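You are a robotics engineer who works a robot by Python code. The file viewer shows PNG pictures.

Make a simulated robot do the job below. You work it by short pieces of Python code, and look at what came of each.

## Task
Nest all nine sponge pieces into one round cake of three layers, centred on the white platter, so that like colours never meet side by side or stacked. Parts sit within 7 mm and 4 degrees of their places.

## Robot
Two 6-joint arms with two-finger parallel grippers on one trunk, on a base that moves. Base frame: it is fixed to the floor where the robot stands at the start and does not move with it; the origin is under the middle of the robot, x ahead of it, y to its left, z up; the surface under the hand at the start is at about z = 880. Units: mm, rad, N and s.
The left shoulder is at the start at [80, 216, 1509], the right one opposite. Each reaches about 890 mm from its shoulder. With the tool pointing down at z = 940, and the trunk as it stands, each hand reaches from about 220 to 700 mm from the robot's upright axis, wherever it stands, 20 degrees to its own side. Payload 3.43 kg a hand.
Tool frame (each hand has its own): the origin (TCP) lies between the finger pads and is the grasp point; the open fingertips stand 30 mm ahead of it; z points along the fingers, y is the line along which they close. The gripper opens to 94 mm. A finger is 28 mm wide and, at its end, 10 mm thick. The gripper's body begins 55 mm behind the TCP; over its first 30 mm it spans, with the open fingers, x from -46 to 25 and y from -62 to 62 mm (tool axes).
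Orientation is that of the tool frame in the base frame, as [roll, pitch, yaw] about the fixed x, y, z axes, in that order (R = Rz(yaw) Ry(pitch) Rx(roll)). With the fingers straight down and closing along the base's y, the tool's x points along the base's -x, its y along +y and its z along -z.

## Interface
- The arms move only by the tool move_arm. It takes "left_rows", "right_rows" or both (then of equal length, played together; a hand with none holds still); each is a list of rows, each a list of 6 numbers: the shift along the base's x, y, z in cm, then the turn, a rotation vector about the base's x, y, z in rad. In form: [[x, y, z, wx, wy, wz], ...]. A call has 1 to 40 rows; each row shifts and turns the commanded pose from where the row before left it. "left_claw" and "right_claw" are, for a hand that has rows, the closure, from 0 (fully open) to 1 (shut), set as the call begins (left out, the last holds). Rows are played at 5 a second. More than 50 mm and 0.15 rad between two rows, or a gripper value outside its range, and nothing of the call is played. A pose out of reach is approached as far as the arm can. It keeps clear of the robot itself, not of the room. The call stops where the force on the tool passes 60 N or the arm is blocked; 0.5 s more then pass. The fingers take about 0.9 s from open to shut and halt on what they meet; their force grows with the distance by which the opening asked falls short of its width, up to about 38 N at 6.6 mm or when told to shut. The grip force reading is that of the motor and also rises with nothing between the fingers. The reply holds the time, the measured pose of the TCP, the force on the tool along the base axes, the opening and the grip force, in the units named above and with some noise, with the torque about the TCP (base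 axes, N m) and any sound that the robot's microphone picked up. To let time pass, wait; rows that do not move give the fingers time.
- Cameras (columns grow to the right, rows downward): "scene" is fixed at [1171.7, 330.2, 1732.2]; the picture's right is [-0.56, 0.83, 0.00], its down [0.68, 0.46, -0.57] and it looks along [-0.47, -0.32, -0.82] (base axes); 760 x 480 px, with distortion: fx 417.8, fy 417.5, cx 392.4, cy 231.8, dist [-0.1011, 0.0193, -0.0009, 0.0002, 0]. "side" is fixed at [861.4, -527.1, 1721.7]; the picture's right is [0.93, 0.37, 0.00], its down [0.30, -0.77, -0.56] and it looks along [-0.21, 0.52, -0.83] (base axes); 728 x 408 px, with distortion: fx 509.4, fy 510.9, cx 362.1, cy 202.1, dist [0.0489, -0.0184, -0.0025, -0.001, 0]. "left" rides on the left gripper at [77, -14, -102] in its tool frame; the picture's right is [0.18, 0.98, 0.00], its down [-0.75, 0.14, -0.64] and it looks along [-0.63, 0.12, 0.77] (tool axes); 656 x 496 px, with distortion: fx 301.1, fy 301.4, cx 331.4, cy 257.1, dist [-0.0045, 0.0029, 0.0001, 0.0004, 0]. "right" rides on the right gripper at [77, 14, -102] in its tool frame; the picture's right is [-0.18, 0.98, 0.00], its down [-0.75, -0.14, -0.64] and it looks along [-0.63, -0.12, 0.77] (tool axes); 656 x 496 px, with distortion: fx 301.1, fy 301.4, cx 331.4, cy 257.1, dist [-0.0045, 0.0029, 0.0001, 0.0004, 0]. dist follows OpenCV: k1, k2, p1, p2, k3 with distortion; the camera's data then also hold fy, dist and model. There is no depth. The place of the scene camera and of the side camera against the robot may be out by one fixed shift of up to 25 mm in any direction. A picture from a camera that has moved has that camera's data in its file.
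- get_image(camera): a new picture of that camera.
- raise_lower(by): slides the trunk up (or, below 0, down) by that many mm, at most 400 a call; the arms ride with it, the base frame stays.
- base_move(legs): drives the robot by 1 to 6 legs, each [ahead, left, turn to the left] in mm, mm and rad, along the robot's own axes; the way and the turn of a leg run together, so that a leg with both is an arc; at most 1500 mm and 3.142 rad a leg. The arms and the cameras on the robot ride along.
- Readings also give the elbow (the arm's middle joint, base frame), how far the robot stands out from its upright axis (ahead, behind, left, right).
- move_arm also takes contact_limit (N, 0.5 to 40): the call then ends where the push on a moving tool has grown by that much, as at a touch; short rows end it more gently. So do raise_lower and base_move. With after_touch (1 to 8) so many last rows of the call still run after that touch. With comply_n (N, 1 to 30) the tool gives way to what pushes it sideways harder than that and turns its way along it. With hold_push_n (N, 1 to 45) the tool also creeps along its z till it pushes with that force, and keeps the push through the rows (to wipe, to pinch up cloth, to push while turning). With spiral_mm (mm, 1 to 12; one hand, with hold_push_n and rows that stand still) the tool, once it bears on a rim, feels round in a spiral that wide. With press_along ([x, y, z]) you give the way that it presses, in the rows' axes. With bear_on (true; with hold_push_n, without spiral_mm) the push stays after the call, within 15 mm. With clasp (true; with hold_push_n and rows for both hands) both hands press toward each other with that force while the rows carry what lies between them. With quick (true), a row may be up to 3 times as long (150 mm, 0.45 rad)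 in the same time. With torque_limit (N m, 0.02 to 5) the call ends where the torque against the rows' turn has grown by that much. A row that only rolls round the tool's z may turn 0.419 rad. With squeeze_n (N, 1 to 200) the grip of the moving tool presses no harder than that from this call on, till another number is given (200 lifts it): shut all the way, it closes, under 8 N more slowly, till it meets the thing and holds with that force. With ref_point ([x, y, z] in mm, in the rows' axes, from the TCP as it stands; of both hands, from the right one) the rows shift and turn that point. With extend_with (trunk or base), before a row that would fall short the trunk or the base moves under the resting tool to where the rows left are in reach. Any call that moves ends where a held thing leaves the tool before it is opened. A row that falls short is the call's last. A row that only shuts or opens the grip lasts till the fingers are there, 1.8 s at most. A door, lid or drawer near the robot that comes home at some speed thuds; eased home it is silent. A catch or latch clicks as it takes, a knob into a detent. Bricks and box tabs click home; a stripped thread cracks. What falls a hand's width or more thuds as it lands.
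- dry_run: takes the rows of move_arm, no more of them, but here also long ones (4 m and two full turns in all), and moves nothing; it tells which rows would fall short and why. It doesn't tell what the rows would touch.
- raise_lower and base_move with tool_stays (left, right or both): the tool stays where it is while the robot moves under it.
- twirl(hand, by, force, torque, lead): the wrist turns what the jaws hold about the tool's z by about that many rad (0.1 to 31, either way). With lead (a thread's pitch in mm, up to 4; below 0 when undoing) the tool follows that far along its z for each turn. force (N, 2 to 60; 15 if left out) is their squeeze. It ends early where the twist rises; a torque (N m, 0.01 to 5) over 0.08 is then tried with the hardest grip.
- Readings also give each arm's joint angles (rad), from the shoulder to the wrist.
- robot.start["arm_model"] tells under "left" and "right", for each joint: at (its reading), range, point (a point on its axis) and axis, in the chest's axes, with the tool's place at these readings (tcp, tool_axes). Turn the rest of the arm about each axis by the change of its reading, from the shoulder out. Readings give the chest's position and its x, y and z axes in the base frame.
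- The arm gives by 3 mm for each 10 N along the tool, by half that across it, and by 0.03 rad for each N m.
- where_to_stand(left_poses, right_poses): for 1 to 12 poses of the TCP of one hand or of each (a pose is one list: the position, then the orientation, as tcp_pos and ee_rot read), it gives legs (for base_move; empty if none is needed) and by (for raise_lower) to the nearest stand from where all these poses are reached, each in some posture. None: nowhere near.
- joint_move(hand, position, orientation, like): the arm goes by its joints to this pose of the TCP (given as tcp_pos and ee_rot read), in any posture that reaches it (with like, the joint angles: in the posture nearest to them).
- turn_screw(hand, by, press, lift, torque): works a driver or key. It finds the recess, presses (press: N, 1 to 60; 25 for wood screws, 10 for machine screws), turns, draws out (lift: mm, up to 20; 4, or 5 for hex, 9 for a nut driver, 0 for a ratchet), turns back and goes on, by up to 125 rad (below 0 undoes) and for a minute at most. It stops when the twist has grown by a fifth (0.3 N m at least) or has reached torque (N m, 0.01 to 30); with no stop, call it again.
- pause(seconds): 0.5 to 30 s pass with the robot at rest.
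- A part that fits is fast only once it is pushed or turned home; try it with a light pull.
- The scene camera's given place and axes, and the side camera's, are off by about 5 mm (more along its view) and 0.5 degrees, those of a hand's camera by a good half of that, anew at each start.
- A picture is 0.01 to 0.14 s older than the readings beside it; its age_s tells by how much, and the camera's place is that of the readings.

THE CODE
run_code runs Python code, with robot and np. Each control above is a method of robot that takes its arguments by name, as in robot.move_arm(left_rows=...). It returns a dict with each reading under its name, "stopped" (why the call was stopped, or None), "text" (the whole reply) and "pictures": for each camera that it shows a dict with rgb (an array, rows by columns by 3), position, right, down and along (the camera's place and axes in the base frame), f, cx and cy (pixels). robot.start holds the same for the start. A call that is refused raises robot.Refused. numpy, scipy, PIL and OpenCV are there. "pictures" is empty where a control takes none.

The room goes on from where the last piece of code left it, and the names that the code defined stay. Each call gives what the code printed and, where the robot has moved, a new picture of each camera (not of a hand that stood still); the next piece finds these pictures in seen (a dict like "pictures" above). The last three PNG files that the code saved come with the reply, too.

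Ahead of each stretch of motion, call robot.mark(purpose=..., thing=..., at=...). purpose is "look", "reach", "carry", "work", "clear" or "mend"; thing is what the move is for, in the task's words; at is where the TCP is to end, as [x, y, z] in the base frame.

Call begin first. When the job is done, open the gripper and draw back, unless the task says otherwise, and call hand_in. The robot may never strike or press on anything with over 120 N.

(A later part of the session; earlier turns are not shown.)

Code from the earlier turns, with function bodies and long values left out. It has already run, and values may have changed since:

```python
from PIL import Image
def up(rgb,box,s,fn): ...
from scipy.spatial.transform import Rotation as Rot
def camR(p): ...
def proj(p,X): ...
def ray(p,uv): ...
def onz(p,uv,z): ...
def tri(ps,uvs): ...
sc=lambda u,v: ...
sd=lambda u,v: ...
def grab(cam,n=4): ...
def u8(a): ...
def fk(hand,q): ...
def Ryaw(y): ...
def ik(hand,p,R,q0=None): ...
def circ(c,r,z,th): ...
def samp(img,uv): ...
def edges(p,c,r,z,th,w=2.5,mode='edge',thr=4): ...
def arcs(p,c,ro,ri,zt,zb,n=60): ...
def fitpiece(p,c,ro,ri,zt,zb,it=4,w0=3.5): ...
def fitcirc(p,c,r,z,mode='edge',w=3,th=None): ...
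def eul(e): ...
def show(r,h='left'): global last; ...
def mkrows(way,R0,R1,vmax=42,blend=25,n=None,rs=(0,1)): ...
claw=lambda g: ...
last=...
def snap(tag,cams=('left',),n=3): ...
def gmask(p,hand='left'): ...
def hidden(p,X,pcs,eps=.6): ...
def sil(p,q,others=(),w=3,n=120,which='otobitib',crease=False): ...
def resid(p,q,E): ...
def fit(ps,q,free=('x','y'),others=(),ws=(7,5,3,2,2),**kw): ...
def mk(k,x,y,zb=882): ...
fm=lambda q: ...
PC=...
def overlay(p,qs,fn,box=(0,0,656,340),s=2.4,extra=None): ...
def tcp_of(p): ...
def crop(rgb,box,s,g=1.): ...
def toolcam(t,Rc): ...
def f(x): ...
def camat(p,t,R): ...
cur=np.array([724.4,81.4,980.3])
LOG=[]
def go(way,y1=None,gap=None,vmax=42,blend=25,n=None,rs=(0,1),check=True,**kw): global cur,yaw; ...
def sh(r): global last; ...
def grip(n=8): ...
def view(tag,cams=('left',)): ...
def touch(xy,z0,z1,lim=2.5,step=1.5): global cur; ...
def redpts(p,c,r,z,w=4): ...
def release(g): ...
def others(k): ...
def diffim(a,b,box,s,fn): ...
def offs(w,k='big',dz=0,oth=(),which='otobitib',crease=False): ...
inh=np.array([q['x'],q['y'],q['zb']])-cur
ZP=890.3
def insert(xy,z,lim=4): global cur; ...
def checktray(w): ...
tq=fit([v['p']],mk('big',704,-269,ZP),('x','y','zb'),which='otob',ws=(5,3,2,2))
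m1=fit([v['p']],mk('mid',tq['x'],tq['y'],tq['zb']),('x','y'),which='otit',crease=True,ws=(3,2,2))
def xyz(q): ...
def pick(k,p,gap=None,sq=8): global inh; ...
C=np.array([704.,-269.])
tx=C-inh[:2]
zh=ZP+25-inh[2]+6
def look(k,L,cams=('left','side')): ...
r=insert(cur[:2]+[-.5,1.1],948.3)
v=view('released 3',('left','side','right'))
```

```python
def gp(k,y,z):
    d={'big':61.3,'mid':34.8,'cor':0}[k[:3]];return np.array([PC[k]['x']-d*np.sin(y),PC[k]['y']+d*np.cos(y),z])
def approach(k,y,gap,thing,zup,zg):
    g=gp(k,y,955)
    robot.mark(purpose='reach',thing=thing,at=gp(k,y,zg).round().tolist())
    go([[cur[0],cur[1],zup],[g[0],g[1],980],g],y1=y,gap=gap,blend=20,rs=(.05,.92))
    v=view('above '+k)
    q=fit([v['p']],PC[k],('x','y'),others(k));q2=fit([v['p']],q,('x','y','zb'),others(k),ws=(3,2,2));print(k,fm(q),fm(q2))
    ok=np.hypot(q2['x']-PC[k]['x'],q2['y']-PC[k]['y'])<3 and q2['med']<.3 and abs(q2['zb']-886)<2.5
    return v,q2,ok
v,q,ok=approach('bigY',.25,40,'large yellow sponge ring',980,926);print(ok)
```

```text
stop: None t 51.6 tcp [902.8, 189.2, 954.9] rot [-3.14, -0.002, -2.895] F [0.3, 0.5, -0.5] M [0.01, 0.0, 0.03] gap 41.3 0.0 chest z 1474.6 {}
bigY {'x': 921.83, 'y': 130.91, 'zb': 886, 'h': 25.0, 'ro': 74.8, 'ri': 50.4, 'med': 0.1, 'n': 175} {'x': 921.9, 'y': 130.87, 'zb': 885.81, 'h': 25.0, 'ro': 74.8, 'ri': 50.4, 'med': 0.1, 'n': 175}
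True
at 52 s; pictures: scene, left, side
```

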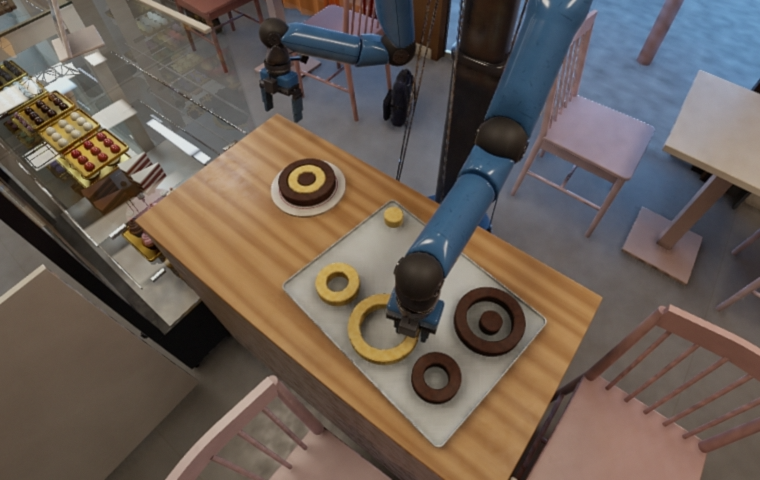

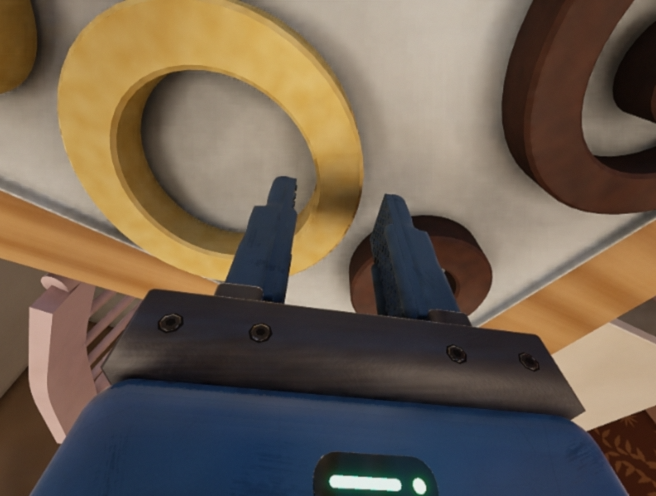

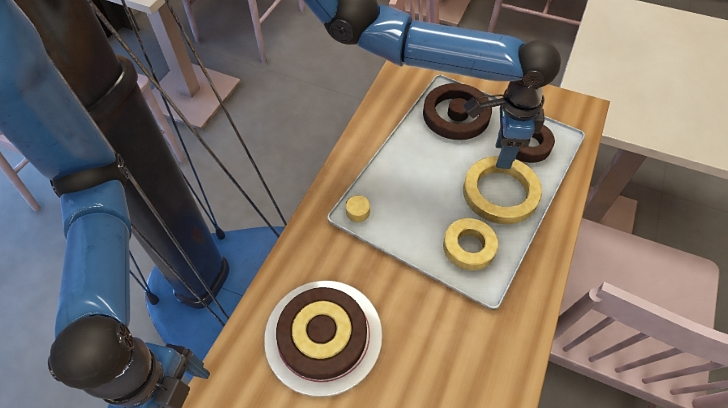

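```python
PC['bigY'].update(x=921.2,y=130.6)
pick('bigY',gp('bigY',.25,927))
C=np.array([704.6,-268.2])
tx=C-inh[:2];zh=ZP+25-inh[2]+8
robot.mark(purpose='carry',thing='large yellow sponge ring',at=[round(tx[0]),round(tx[1]),round(zh-8)])
go([[cur[0],cur[1],982],[*tx,987],[*tx,zh]],blend=20)
v=view('over bigY',('left','side','right','scene'))
hq=fit([v['p']],mk('big',*(cur+inh)),('x','y','zb'),ws=(3,2,2));print('held',fm(hq),(xyz(hq)-cur).round(2))
tq=fit([v['p']],mk('big',*C,ZP),('x','y'),[hq],which='otob',ws=(5,4,3,2,2));print('big',fm(tq))
mq=fit([v['p']],mk('mid',*C,ZP),('x','y'),[hq],which='otit',crease=True,ws=(4,3,2,2));print('mid',fm(mq))
overlay(v['p'],[hq,mq],'a.png')
up(u8(v['side']['rgb']),(250,260,400,408),6,'b.png')
offs(v,dz=hq['zb']-ZP+last['left_tcp_pos'][2]-cur[2])
```

```text
stop: None t 52.8 tcp [905.5, 188.8, 927.1] rot [-3.14, -0.002, -2.895] F [0.1, -0.4, 0.9] M [-0.04, -0.03, 0.0] gap 41.3 0.1 chest z 1474.6 {}
stop: None t 54.4 tcp [905.6, 188.6, 926.9] rot [-3.14, -0.002, -2.895] F [-0.4, 0.1, -0.1] M [0.04, 0.04, 0.01] gap 26.0 10.7 chest z 1474.6 {'left_mean force': [-0.04, 0.01, 0.02], 'right_mean force': [-0.04, -0.03, 0.17]}
{'x': 921.67, 'y': 130.14, 'zb': 886.63, 'h': 25.0, 'ro': 74.8, 'ri': 50.4, 'med': 0.11, 'n': 137} [ 15.63 -59.86 -40.37]
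stop: None t 58.7 tcp [689.1, -208.2, 964.5] rot [3.139, 0.0, -2.896] F [-0.2, -0.3, -0.8] M [0.07, 0.01, 0.03] gap 25.8 10.6 chest z 1473.9 {}
held {'x': 704.62, 'y': -268.3, 'zb': 922.93, 'h': 25.0, 'ro': 74.8, 'ri': 50.4, 'med': 0.19, 'n': 142} [ 15.66 -59.96 -40.74]
big {'x': 703.8, 'y': -269.54, 'zb': 890.3, 'h': 25.0, 'ro': 74.8, 'ri': 50.4, 'med': 0.04, 'n': 18}
mid {'x': 703.18, 'y': -268.88, 'zb': 890.3, 'h': 25.0, 'ro': 48.7, 'ri': 25.2, 'med': 0.3, 'n': 150}
    side [-0.3 -0.1] 0.41 plate moved [ 0.  -0.1  0. ]
    scene [-1.2 -2.6] 0.74 plate moved [-0.4 -0.1  0.3]
at 59 s; pictures: scene, left, side, a.png, b.png
```

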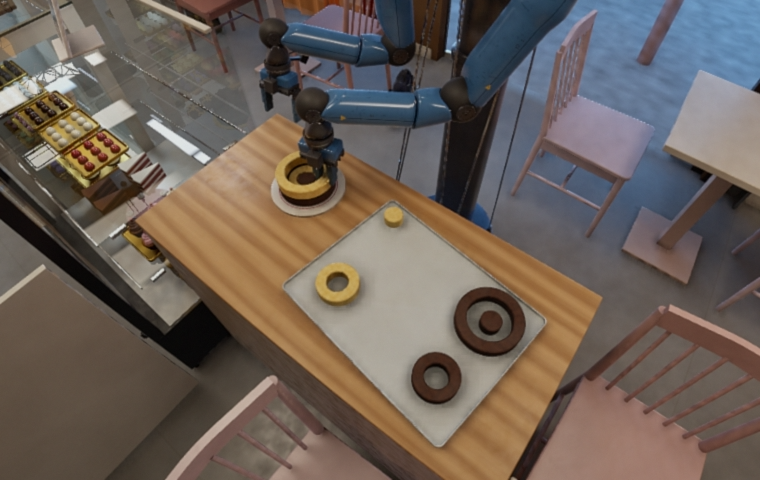

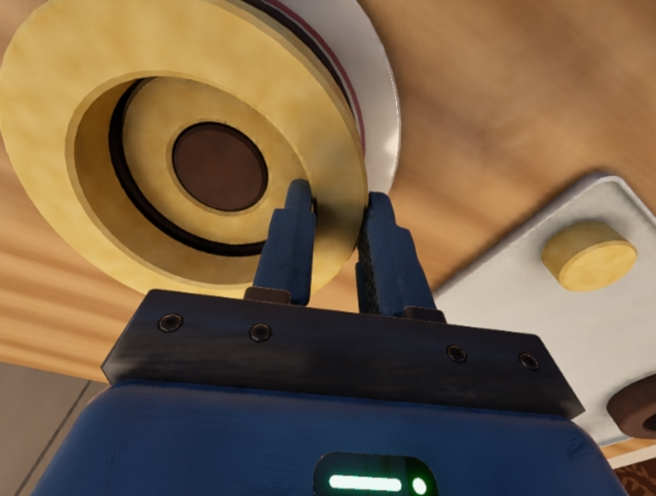

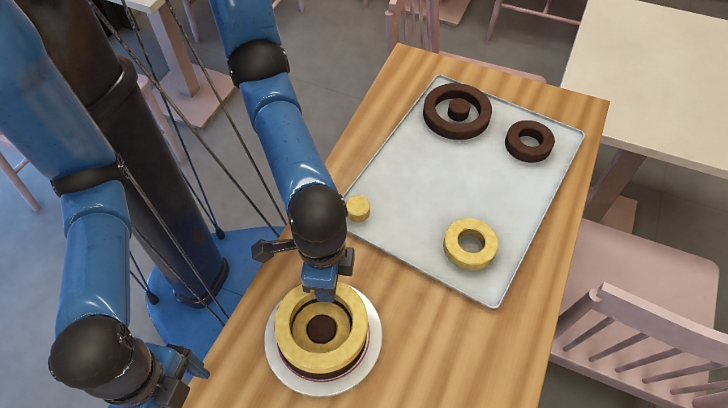

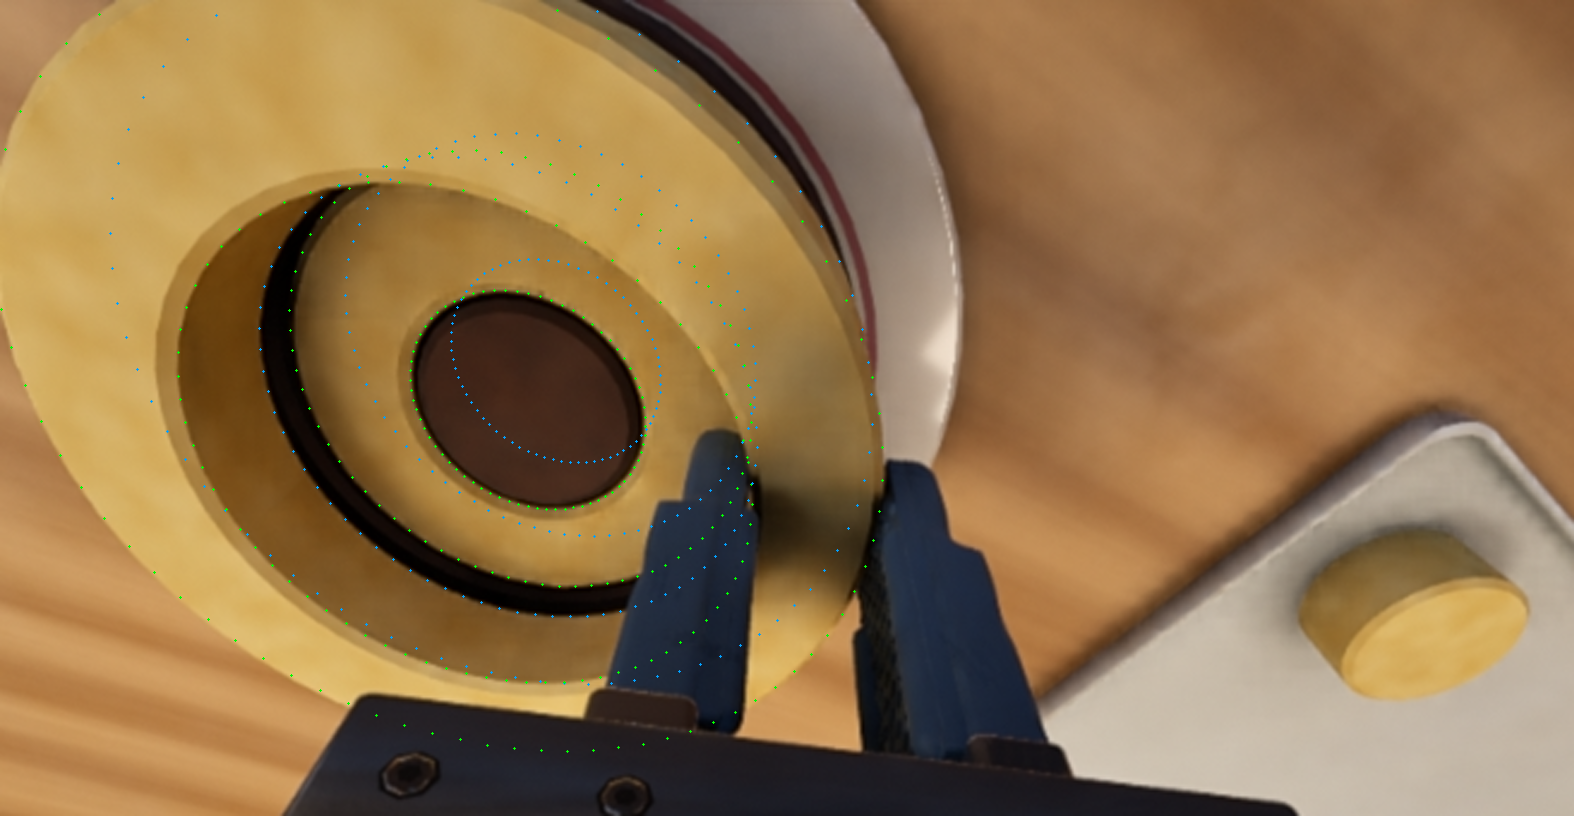

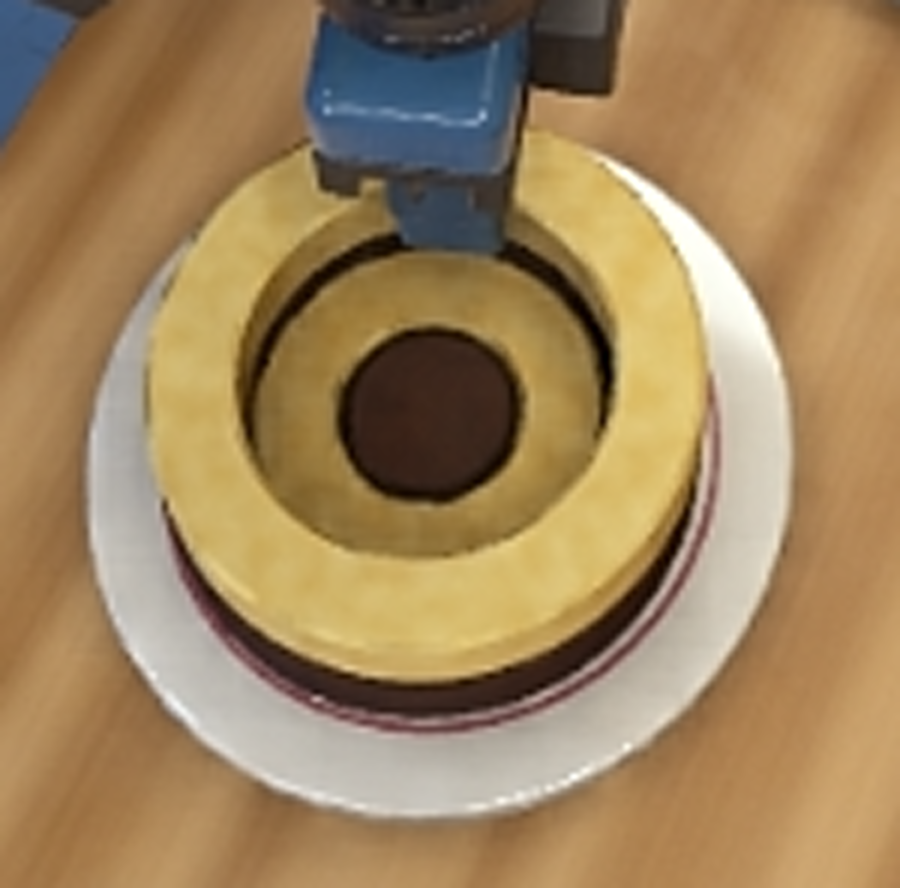

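```python
r=touch(cur[:2]+[-.3,-.3],958.5,952)
assert r['stopped'] and 953<cur[2]<959
robot.mark(purpose='clear',thing='large yellow sponge ring',at=cur.round().tolist())
release(40)
v=view('released 4',('left','side','right'))
print(fm(fit([v['p']],mk('big',*C,ZP+25),('x','y','zb'),ws=(5,3,2,2))));offs(v,dz=25.5)
checktray(v)
up(u8(v['right']['rgb']),(420,110,656,340),4,'a.png')
v,q,ok=approach('midB',1.0,None,'brown middle sponge ring',1003,931);print(ok)
```

```text
stop: stopped in row 4 (left hand): the force on the tool changed by as much as was asked; the commanded pose now lies on the row's line, as far along as the tool got t 60.0 tcp [689.0, -209.1, 957.8] rot [3.141, 0.0, -2.896] F [-0.4, -0.3, -1.2] M [0.1, 0.0, 0.02] gap 25.8 10.6 chest z 1473.8 {'stopped in row 4 (left hand)': "the force on the tool changed by as much as was asked; the commanded pose now lies on the row's line, as far along as the tool got"}
stop: None t 60.7 tcp [689.2, -209.2, 957.5] rot [3.141, 0.0, -2.896] F [0.4, -0.4, 0.4] M [-0.01, 0.02, 0.01] gap 40.2 0.2 chest z 1473.9 {'left_mean force': [-0.08, 0.46, -0.2], 'right_mean force': [-0.13, -0.29, 0.18]}
{'x': 704.12, 'y': -268.53, 'zb': 917.61, 'h': 25.0, 'ro': 74.8, 'ri': 50.4, 'med': 0.16, 'n': 155}
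    side [-0.7 -0.2] 0.64 plate moved [ 0.  -0.2  0. ]
bigB2 778.2 306.6 0.29 204
midY1 893.2 -12.4 0.32 217
midB 945.0 276.6 0.21 221
coreY 670.1 -16.3 0.33 116
coreB2 781.1 311.1 0.18 113
stop: None t 65.8 tcp [917.0, 292.3, 955.0] rot [-3.14, -0.002, -2.141] F [0.5, -0.2, 0.4] M [0.0, -0.01, 0.0] gap 40.2 0.1 chest z 1473.9 {}
midB {'x': 947.86, 'y': 275.37, 'zb': 886, 'h': 25.0, 'ro': 48.7, 'ri': 25.2, 'med': 0.14, 'n': 183} {'x': 947.69, 'y': 275.22, 'zb': 886.5, 'h': 25.0, 'ro': 48.7, 'ri': 25.2, 'med': 0.06, 'n': 182}
True
at 66 s; pictures: scene, left, side, a.png
```

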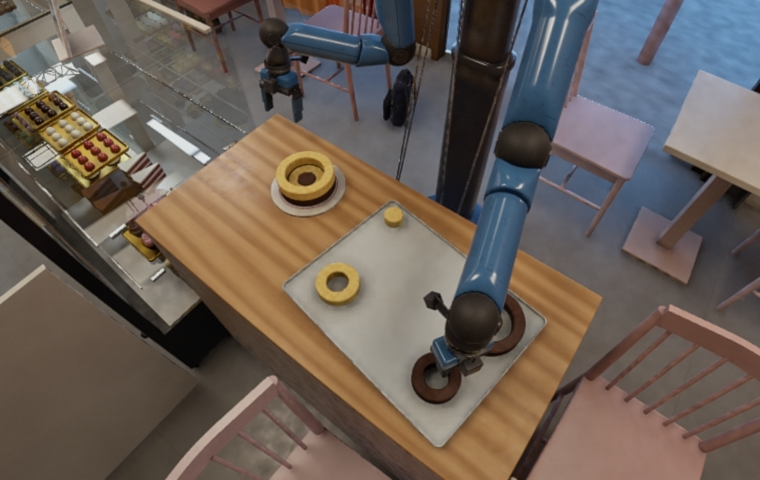

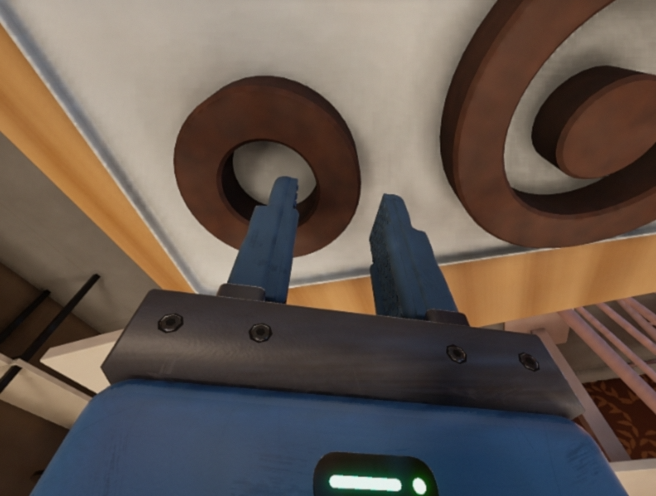

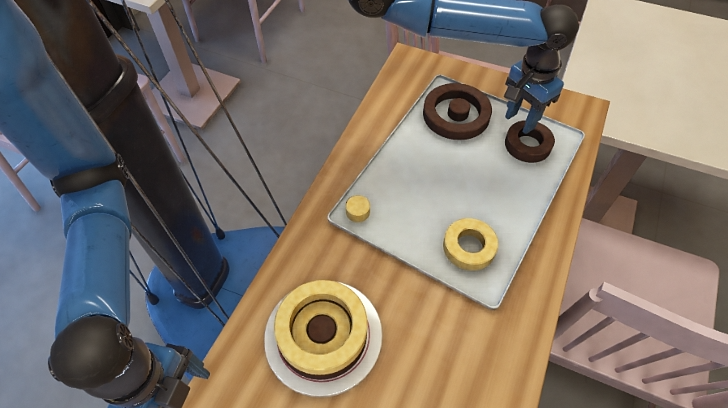

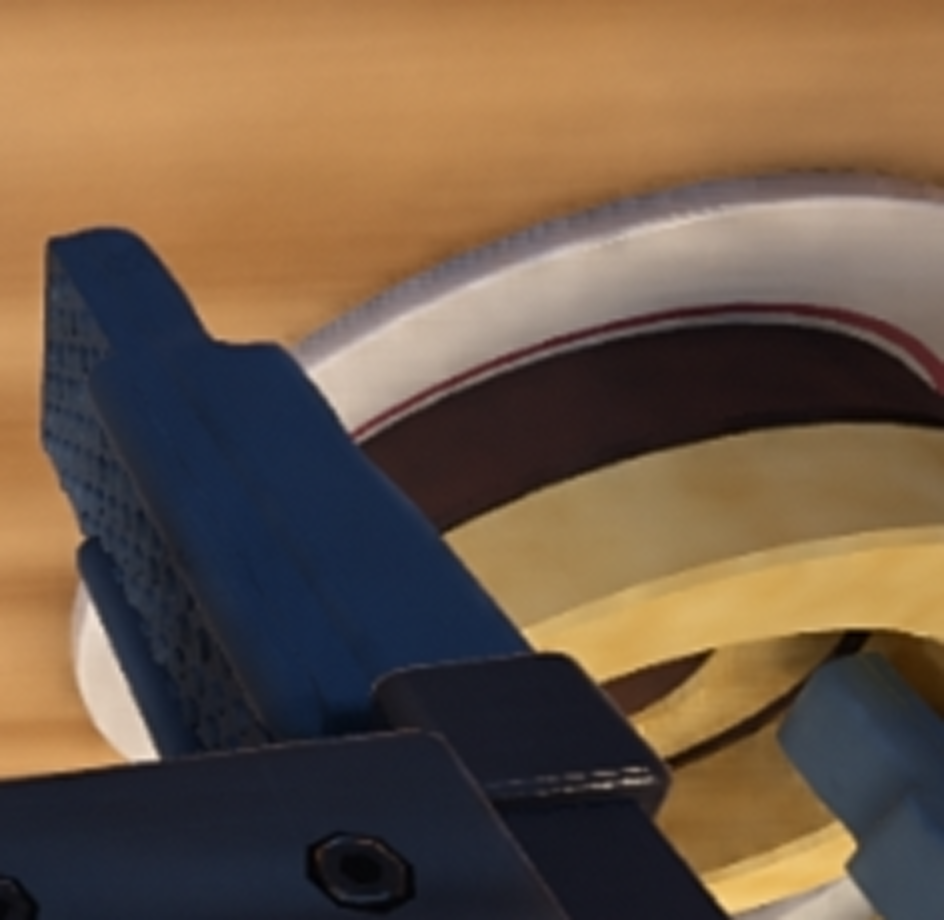

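```python
ZP=890.7;LH=26.2
PC['midB'].update(x=947.4,y=275.1)
pick('midB',gp('midB',1.0,931.6))
Rz=lambda a:Rot.from_rotvec([0,0,a]).as_matrix()
inh=Rz(-1.0)@inh;print(inh)
C=np.array([704.2,-268.7])
def carry(thing,L,y1=0.,nest=True):
    tx=C-inh[:2];zh=ZP+LH*(L+nest)-inh[2]+(6 if nest else 8)
    robot.mark(purpose='carry',thing=thing,at=[round(tx[0]),round(tx[1]),round(ZP+LH*(L+1)+31 if nest else zh-8)])
    a=cur[:2];d=(a-tx)/np.linalg.norm(a-tx)
    go([[cur[0],cur[1],982],[*(tx+d*130),zh+17],[*tx,zh+17],[*tx,zh]],y1=y1,blend=20,rs=(.07,.9))
def look(k,L,cams=('left','side')):
    v=view('over '+k,cams)
    hq=fit([v['p']],mk(k,*(cur+inh)),('x','y','zb'),ws=(3,2,2));print('held',fm(hq),(xyz(hq)-cur).round(2))
    tq=fit([v['p']],mk('big',*C,ZP+LH*L),('x','y','zb'),[hq],which='ot',ws=(5,4,3,2,2));print('big',fm(tq));qs=[hq,tq]
    if k[:3]=='cor':
        mq=fit([v['p']],mk('mid',*xyz(tq)),('x','y'),[hq],which='otit',crease=True,ws=(4,3,2,2));print('mid',fm(mq));qs.append(mq)
    overlay(v['p'],qs,'a.png');return v,qs
carry('brown middle sponge ring',1)
v,qs=look('mid',1)
```

```text
stop: None t 67.1 tcp [918.5, 294.0, 930.5] rot [-3.14, -0.002, -2.141] F [0.1, -0.5, 0.4] M [-0.01, -0.02, -0.02] gap 40.2 0.1 chest z 1473.9 {}
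stop: None t 68.6 tcp [918.1, 294.0, 931.8] rot [3.141, -0.002, -2.141] F [-0.1, 1.2, 2.1] M [-0.02, 0.06, -0.01] gap 27.5 10.0 chest z 1473.9 {'left_mean force': [-0.09, 0.13, 0.35], 'right_mean force': [0.12, -0.18, 0.15]}
{'x': 947.39, 'y': 274.64, 'zb': 886.64, 'h': 25.0, 'ro': 48.7, 'ri': 25.2, 'med': 0.06, 'n': 149} [ 29.27 -19.26 -44.96]
[ -0.39013255 -35.03563343 -44.95857772]
stop: None t 73.7 tcp [705.2, -235.3, 995.6] rot [3.14, 0.001, -3.136] F [-0.9, 0.6, -0.4] M [0.0, 0.0, 0.0] gap 27.6 10.5 chest z 1473.9 {}
held {'x': 704.23, 'y': -268.73, 'zb': 949.09, 'h': 25.0, 'ro': 48.7, 'ri': 25.2, 'med': 0.09, 'n': 143} [ -0.36 -35.07 -44.96]
big {'x': 703.77, 'y': -267.39, 'zb': 918.09, 'h': 25.0, 'ro': 74.8, 'ri': 50.4, 'med': 0.1, 'n': 61}
at 74 s; pictures: scene, left, side, a.png
```

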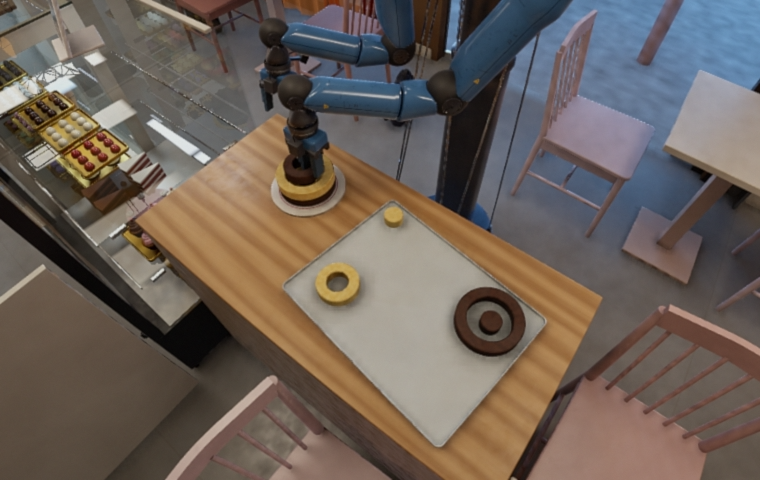

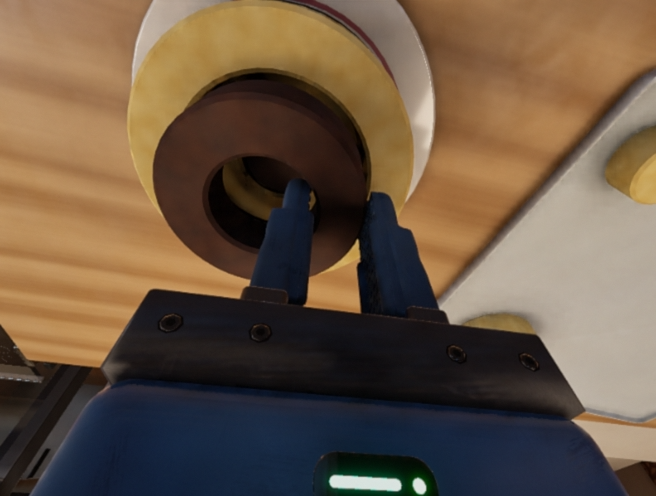

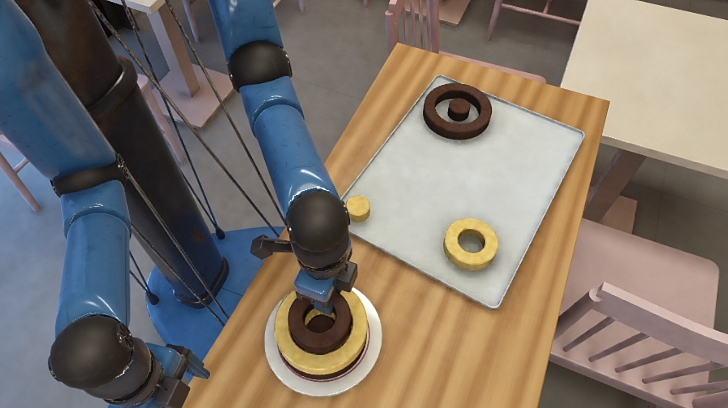

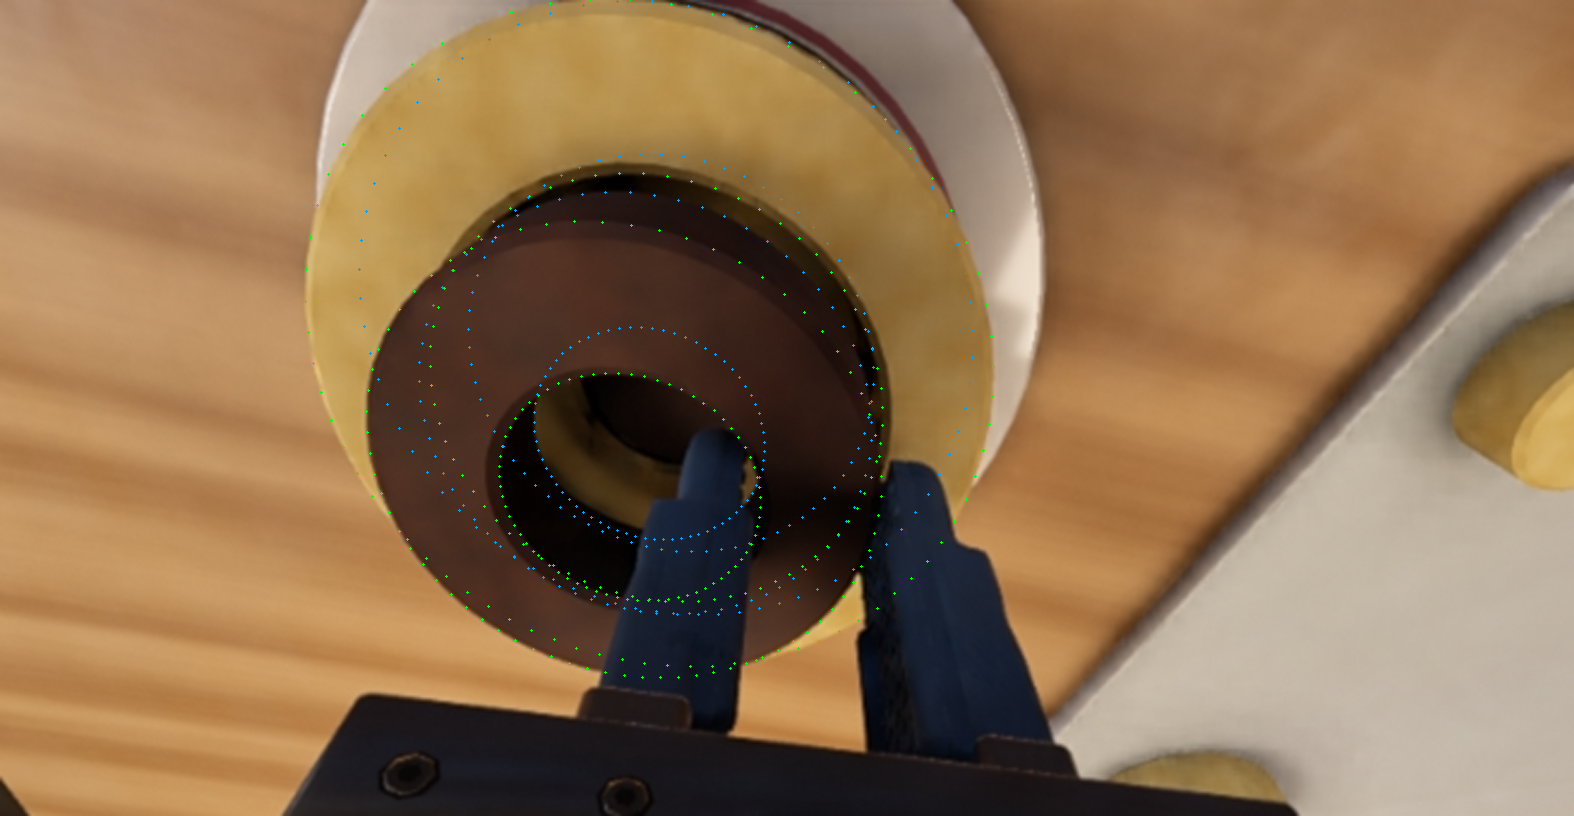

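```python
r=insert(cur[:2]+[-.2,1.2],974.8)
if not r['stopped']:
    robot.mark(purpose='clear',thing='brown middle sponge ring',at=cur.round().tolist())
    release(60)
v=view('released 5',('left','side','right'))
up(u8(v['right']['rgb']),(420,110,656,340),4,'a.png')
tq=fit([v['p']],mk('big',*C,ZP+LH),('x','y','zb'),which='ot',ws=(5,3,2,2));print(fm(tq))
checktray(v);print([l[1].round(1).tolist() for l in LOG])
```

```text
stop: None t 75.2 tcp [703.8, -233.9, 974.4] rot [3.14, -0.001, -3.136] F [0.7, 0.1, -1.3] M [0.04, 0.0, 0.0] gap 27.6 10.5 chest z 1473.9 {}
stop: None t 76.0 tcp [704.0, -234.2, 974.2] rot [3.14, -0.001, -3.136] F [0.1, -0.6, 0.8] M [-0.01, 0.03, 0.01] gap 59.4 0.0 chest z 1473.9 {'left_mean force': [0.0, 0.1, -0.19], 'right_mean force': [0.06, 0.45, 0.07]}
{'x': 703.81, 'y': -267.52, 'zb': 918.01, 'h': 25.0, 'ro': 74.8, 'ri': 50.4, 'med': 0.07, 'n': 64}
bigB2 778.2 306.6 0.29 204
midY1 893.2 -12.4 0.32 217
coreY 670.3 -16.3 0.44 109
coreB2 781.1 311.1 0.18 113
[[-0.5, -0.6, 1.0], [-0.5, -1.2, -1.9], [1.2, -1.6, -0.1], [-0.6, 0.5, 1.0], [-0.6, 0.1, -1.1], [0.5, -0.1, 0.2], [0.7, 0.1, 0.6], [1.3, 0.0, -0.3], [0.5, -0.0, -1.6], [-1.7, -0.3, -0.1], [-0.5, -1.2, 0.1], [0.1, 0.1, 0.8], [0.3, -0.7, 0.0], [0.4, 0.1, -1.1], [0.6, -1.6, 1.5]]
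at 76 s; pictures: scene, left, side, a.png
```

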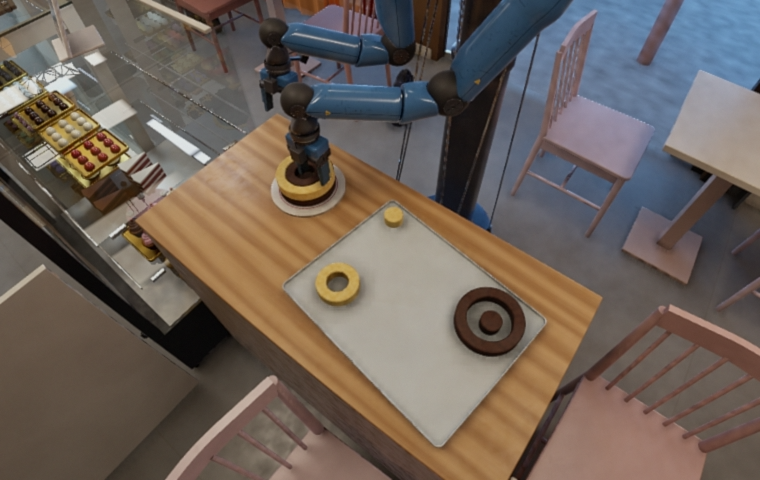

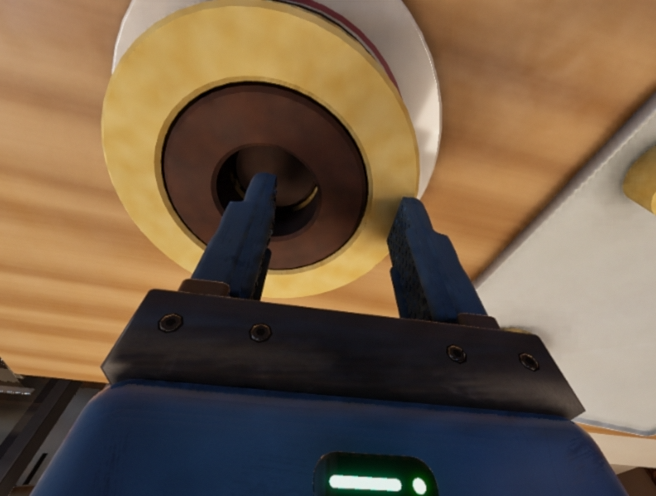

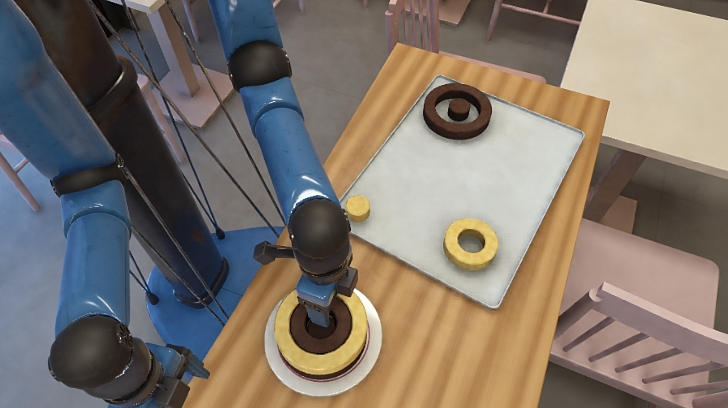

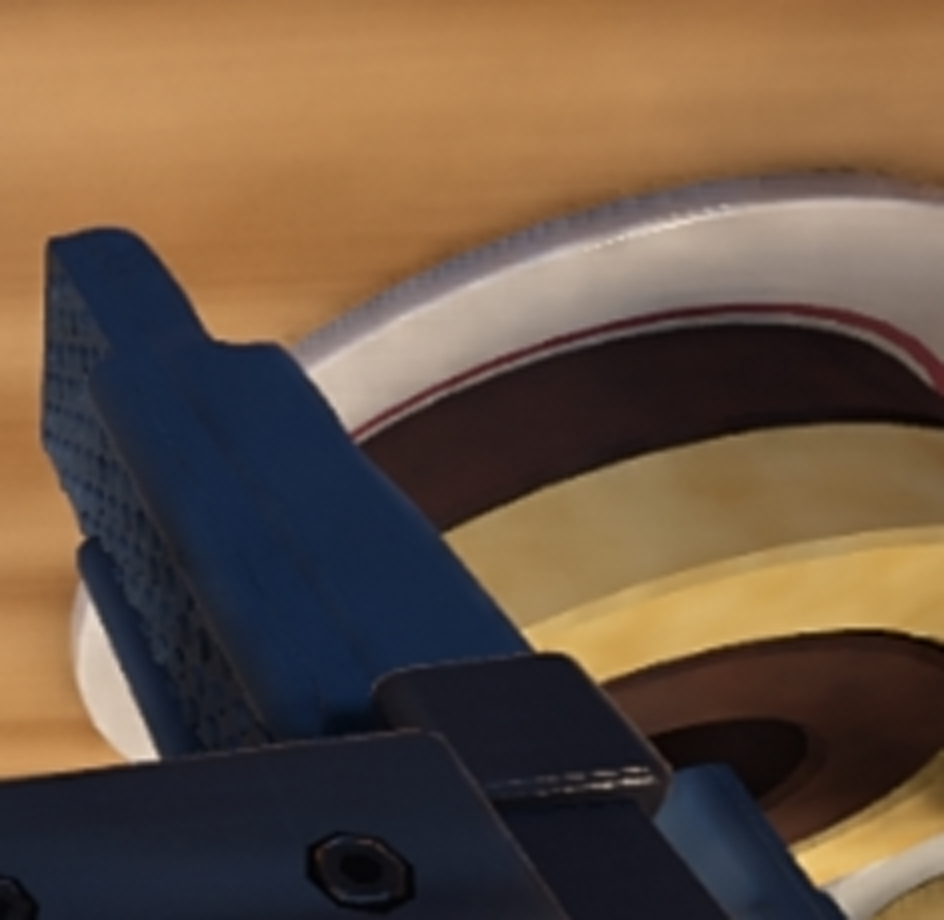

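```python
m2=fit([v['p']],mk('mid',*xyz(tq)),('x','y'),which='it',crease=True,ws=(3,2,2));print(fm(m2))
Image.fromarray(crop(v['left']['rgb'],(140,60,390,290),4,.5)).save('b.png')
v,q,ok=approach('coreY',0.,None,'yellow sponge core',1000,931);print(ok)
overlay(v['p'],[q],'a.png')
```

```text
{'x': 703.9, 'y': -267.35, 'zb': np.float64(918.01), 'h': 25.0, 'ro': 48.7, 'ri': 25.2, 'med': 0.16, 'n': 57}
stop: None t 78.5 tcp [669.7, -18.8, 953.9] rot [3.14, -0.001, -3.136] F [0.1, -0.1, 0.1] M [0.02, 0.05, 0.02] gap 59.4 0.0 chest z 1473.9 {}
coreY {'x': 668.59, 'y': -15.78, 'zb': 886, 'h': 25.0, 'ro': 23.4, 'ri': 0.0, 'med': 0.39, 'n': 115} {'x': 667.21, 'y': -16.12, 'zb': 888.51, 'h': 25.0, 'ro': 23.4, 'ri': 0.0, 'med': 0.05, 'n': 116}
False
at 78 s; pictures: scene, left, side, b.png, a.png
```

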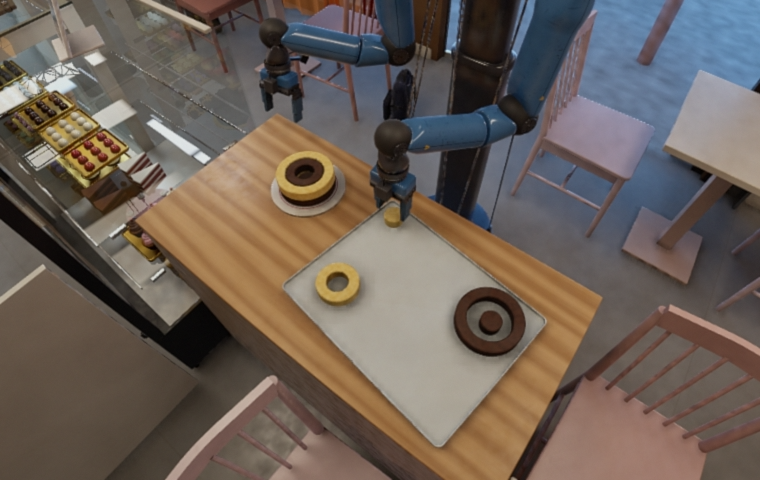

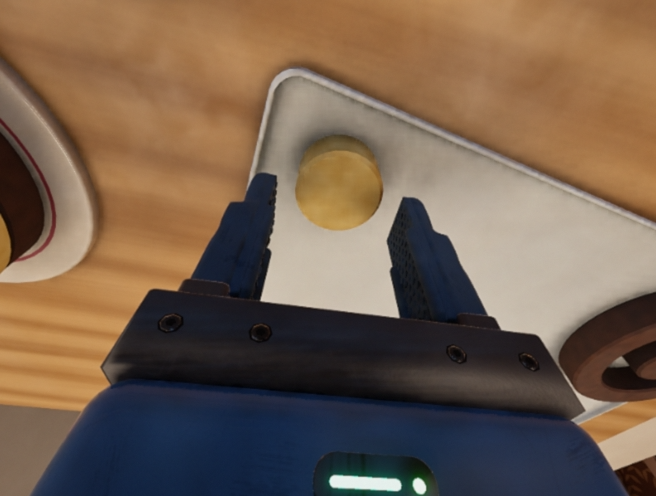

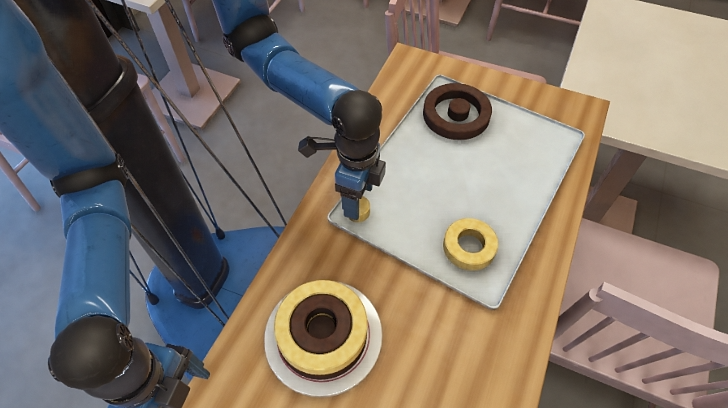

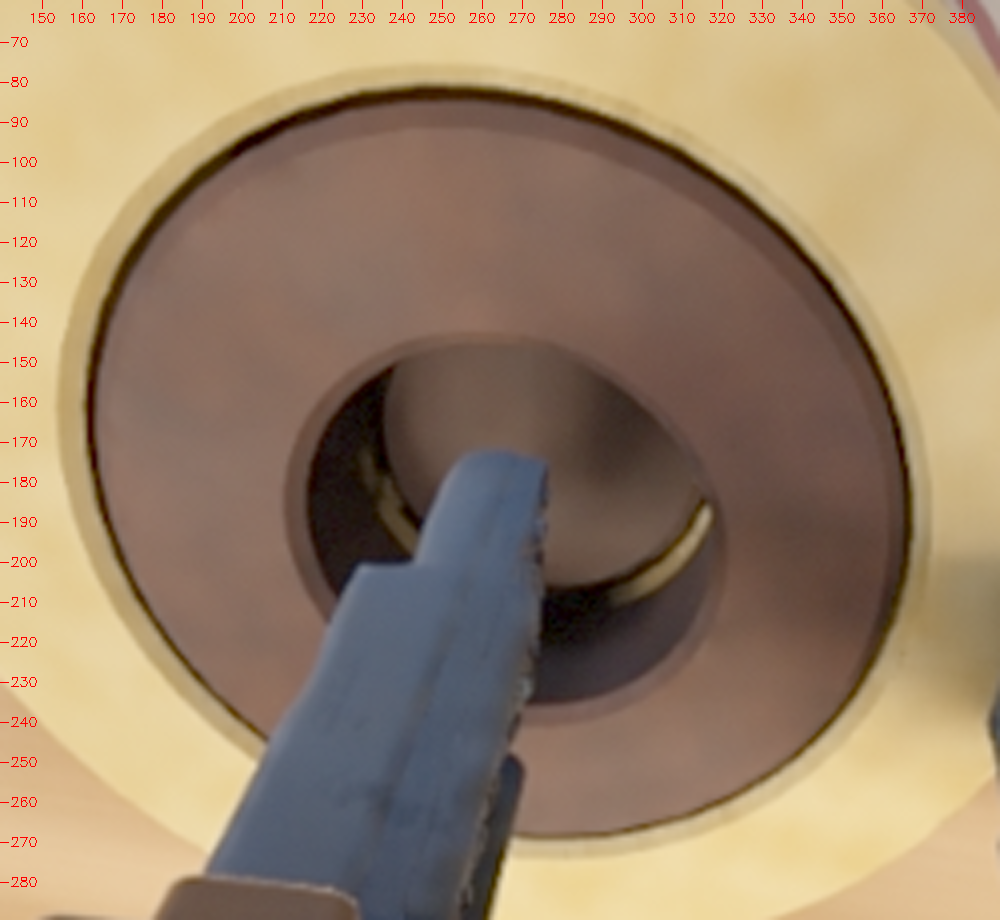

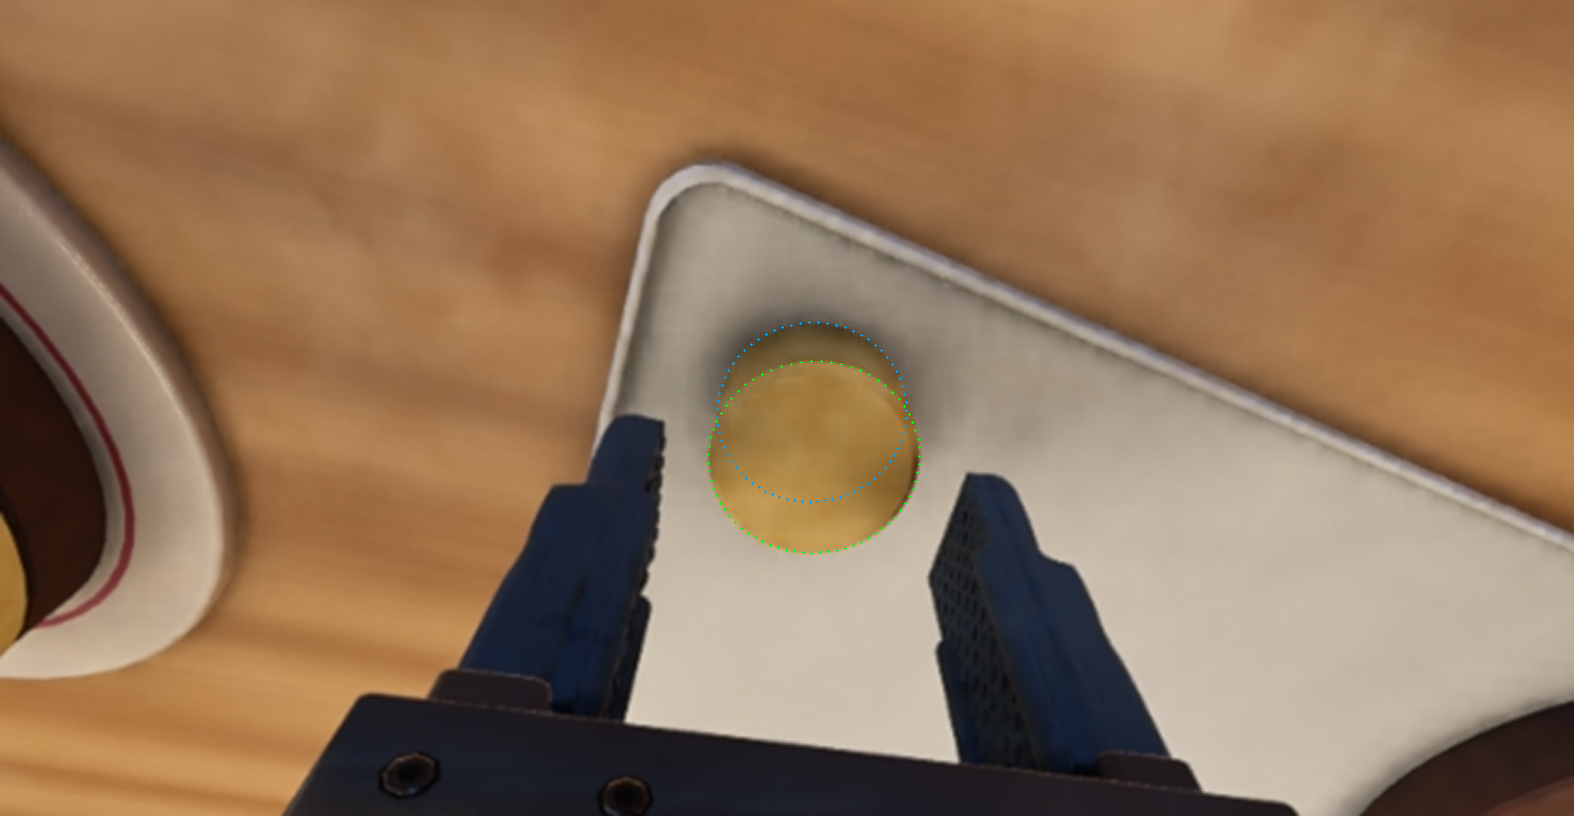

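```python
PC['coreY'].update(x=668.,y=-16.,zb=887.)
pick('coreY',[668.,-16.1,931.9])
C=np.array([704.1,-267.7])
carry('yellow sponge core',1)
v,qs=look('cor',1)
Image.fromarray(crop(v['left']['rgb'],(230,70,450,290),4,.5)).save('b.png')
```

```text
stop: None t 79.9 tcp [669.4, -17.2, 931.6] rot [3.14, -0.001, -3.136] F [0.4, -0.3, 0.2] M [0.01, -0.04, 0.0] gap 59.4 0.1 chest z 1473.9 {}
stop: None t 81.4 tcp [669.9, -17.4, 931.6] rot [3.138, -0.001, -3.136] F [0.7, -1.1, -0.2] M [0.01, 0.0, -0.01] gap 46.2 6.5 chest z 1473.9 {'left_mean force': [-0.05, 0.02, 0.06], 'right_mean force': [-0.06, -0.01, 0.26]}
{'x': 667.08, 'y': -16.36, 'zb': 887.63, 'h': 25.0, 'ro': 23.4, 'ri': 0.0, 'med': 0.06, 'n': 87} [ -0.92  -0.26 -44.27]
stop: None t 84.2 tcp [704.3, -269.5, 991.3] rot [3.138, -0.001, -3.136] F [-0.7, -0.7, -0.6] M [0.02, 0.05, -0.03] gap 46.2 6.4 chest z 1473.9 {}
held {'x': 703.73, 'y': -267.93, 'zb': 949.84, 'h': 25.0, 'ro': 23.4, 'ri': 0.0, 'med': 0.07, 'n': 92} [ -1.28  -0.48 -43.52]
big {'x': 705.03, 'y': -267.68, 'zb': 920.0, 'h': 25.0, 'ro': 74.8, 'ri': 50.4, 'med': 0.09, 'n': 68}
mid {'x': 706.21, 'y': -265.95, 'zb': np.float64(920.0), 'h': 25.0, 'ro': 48.7, 'ri': 25.2, 'med': 0.35, 'n': 36}
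at 84 s; pictures: scene, left, side, a.png, b.png
```

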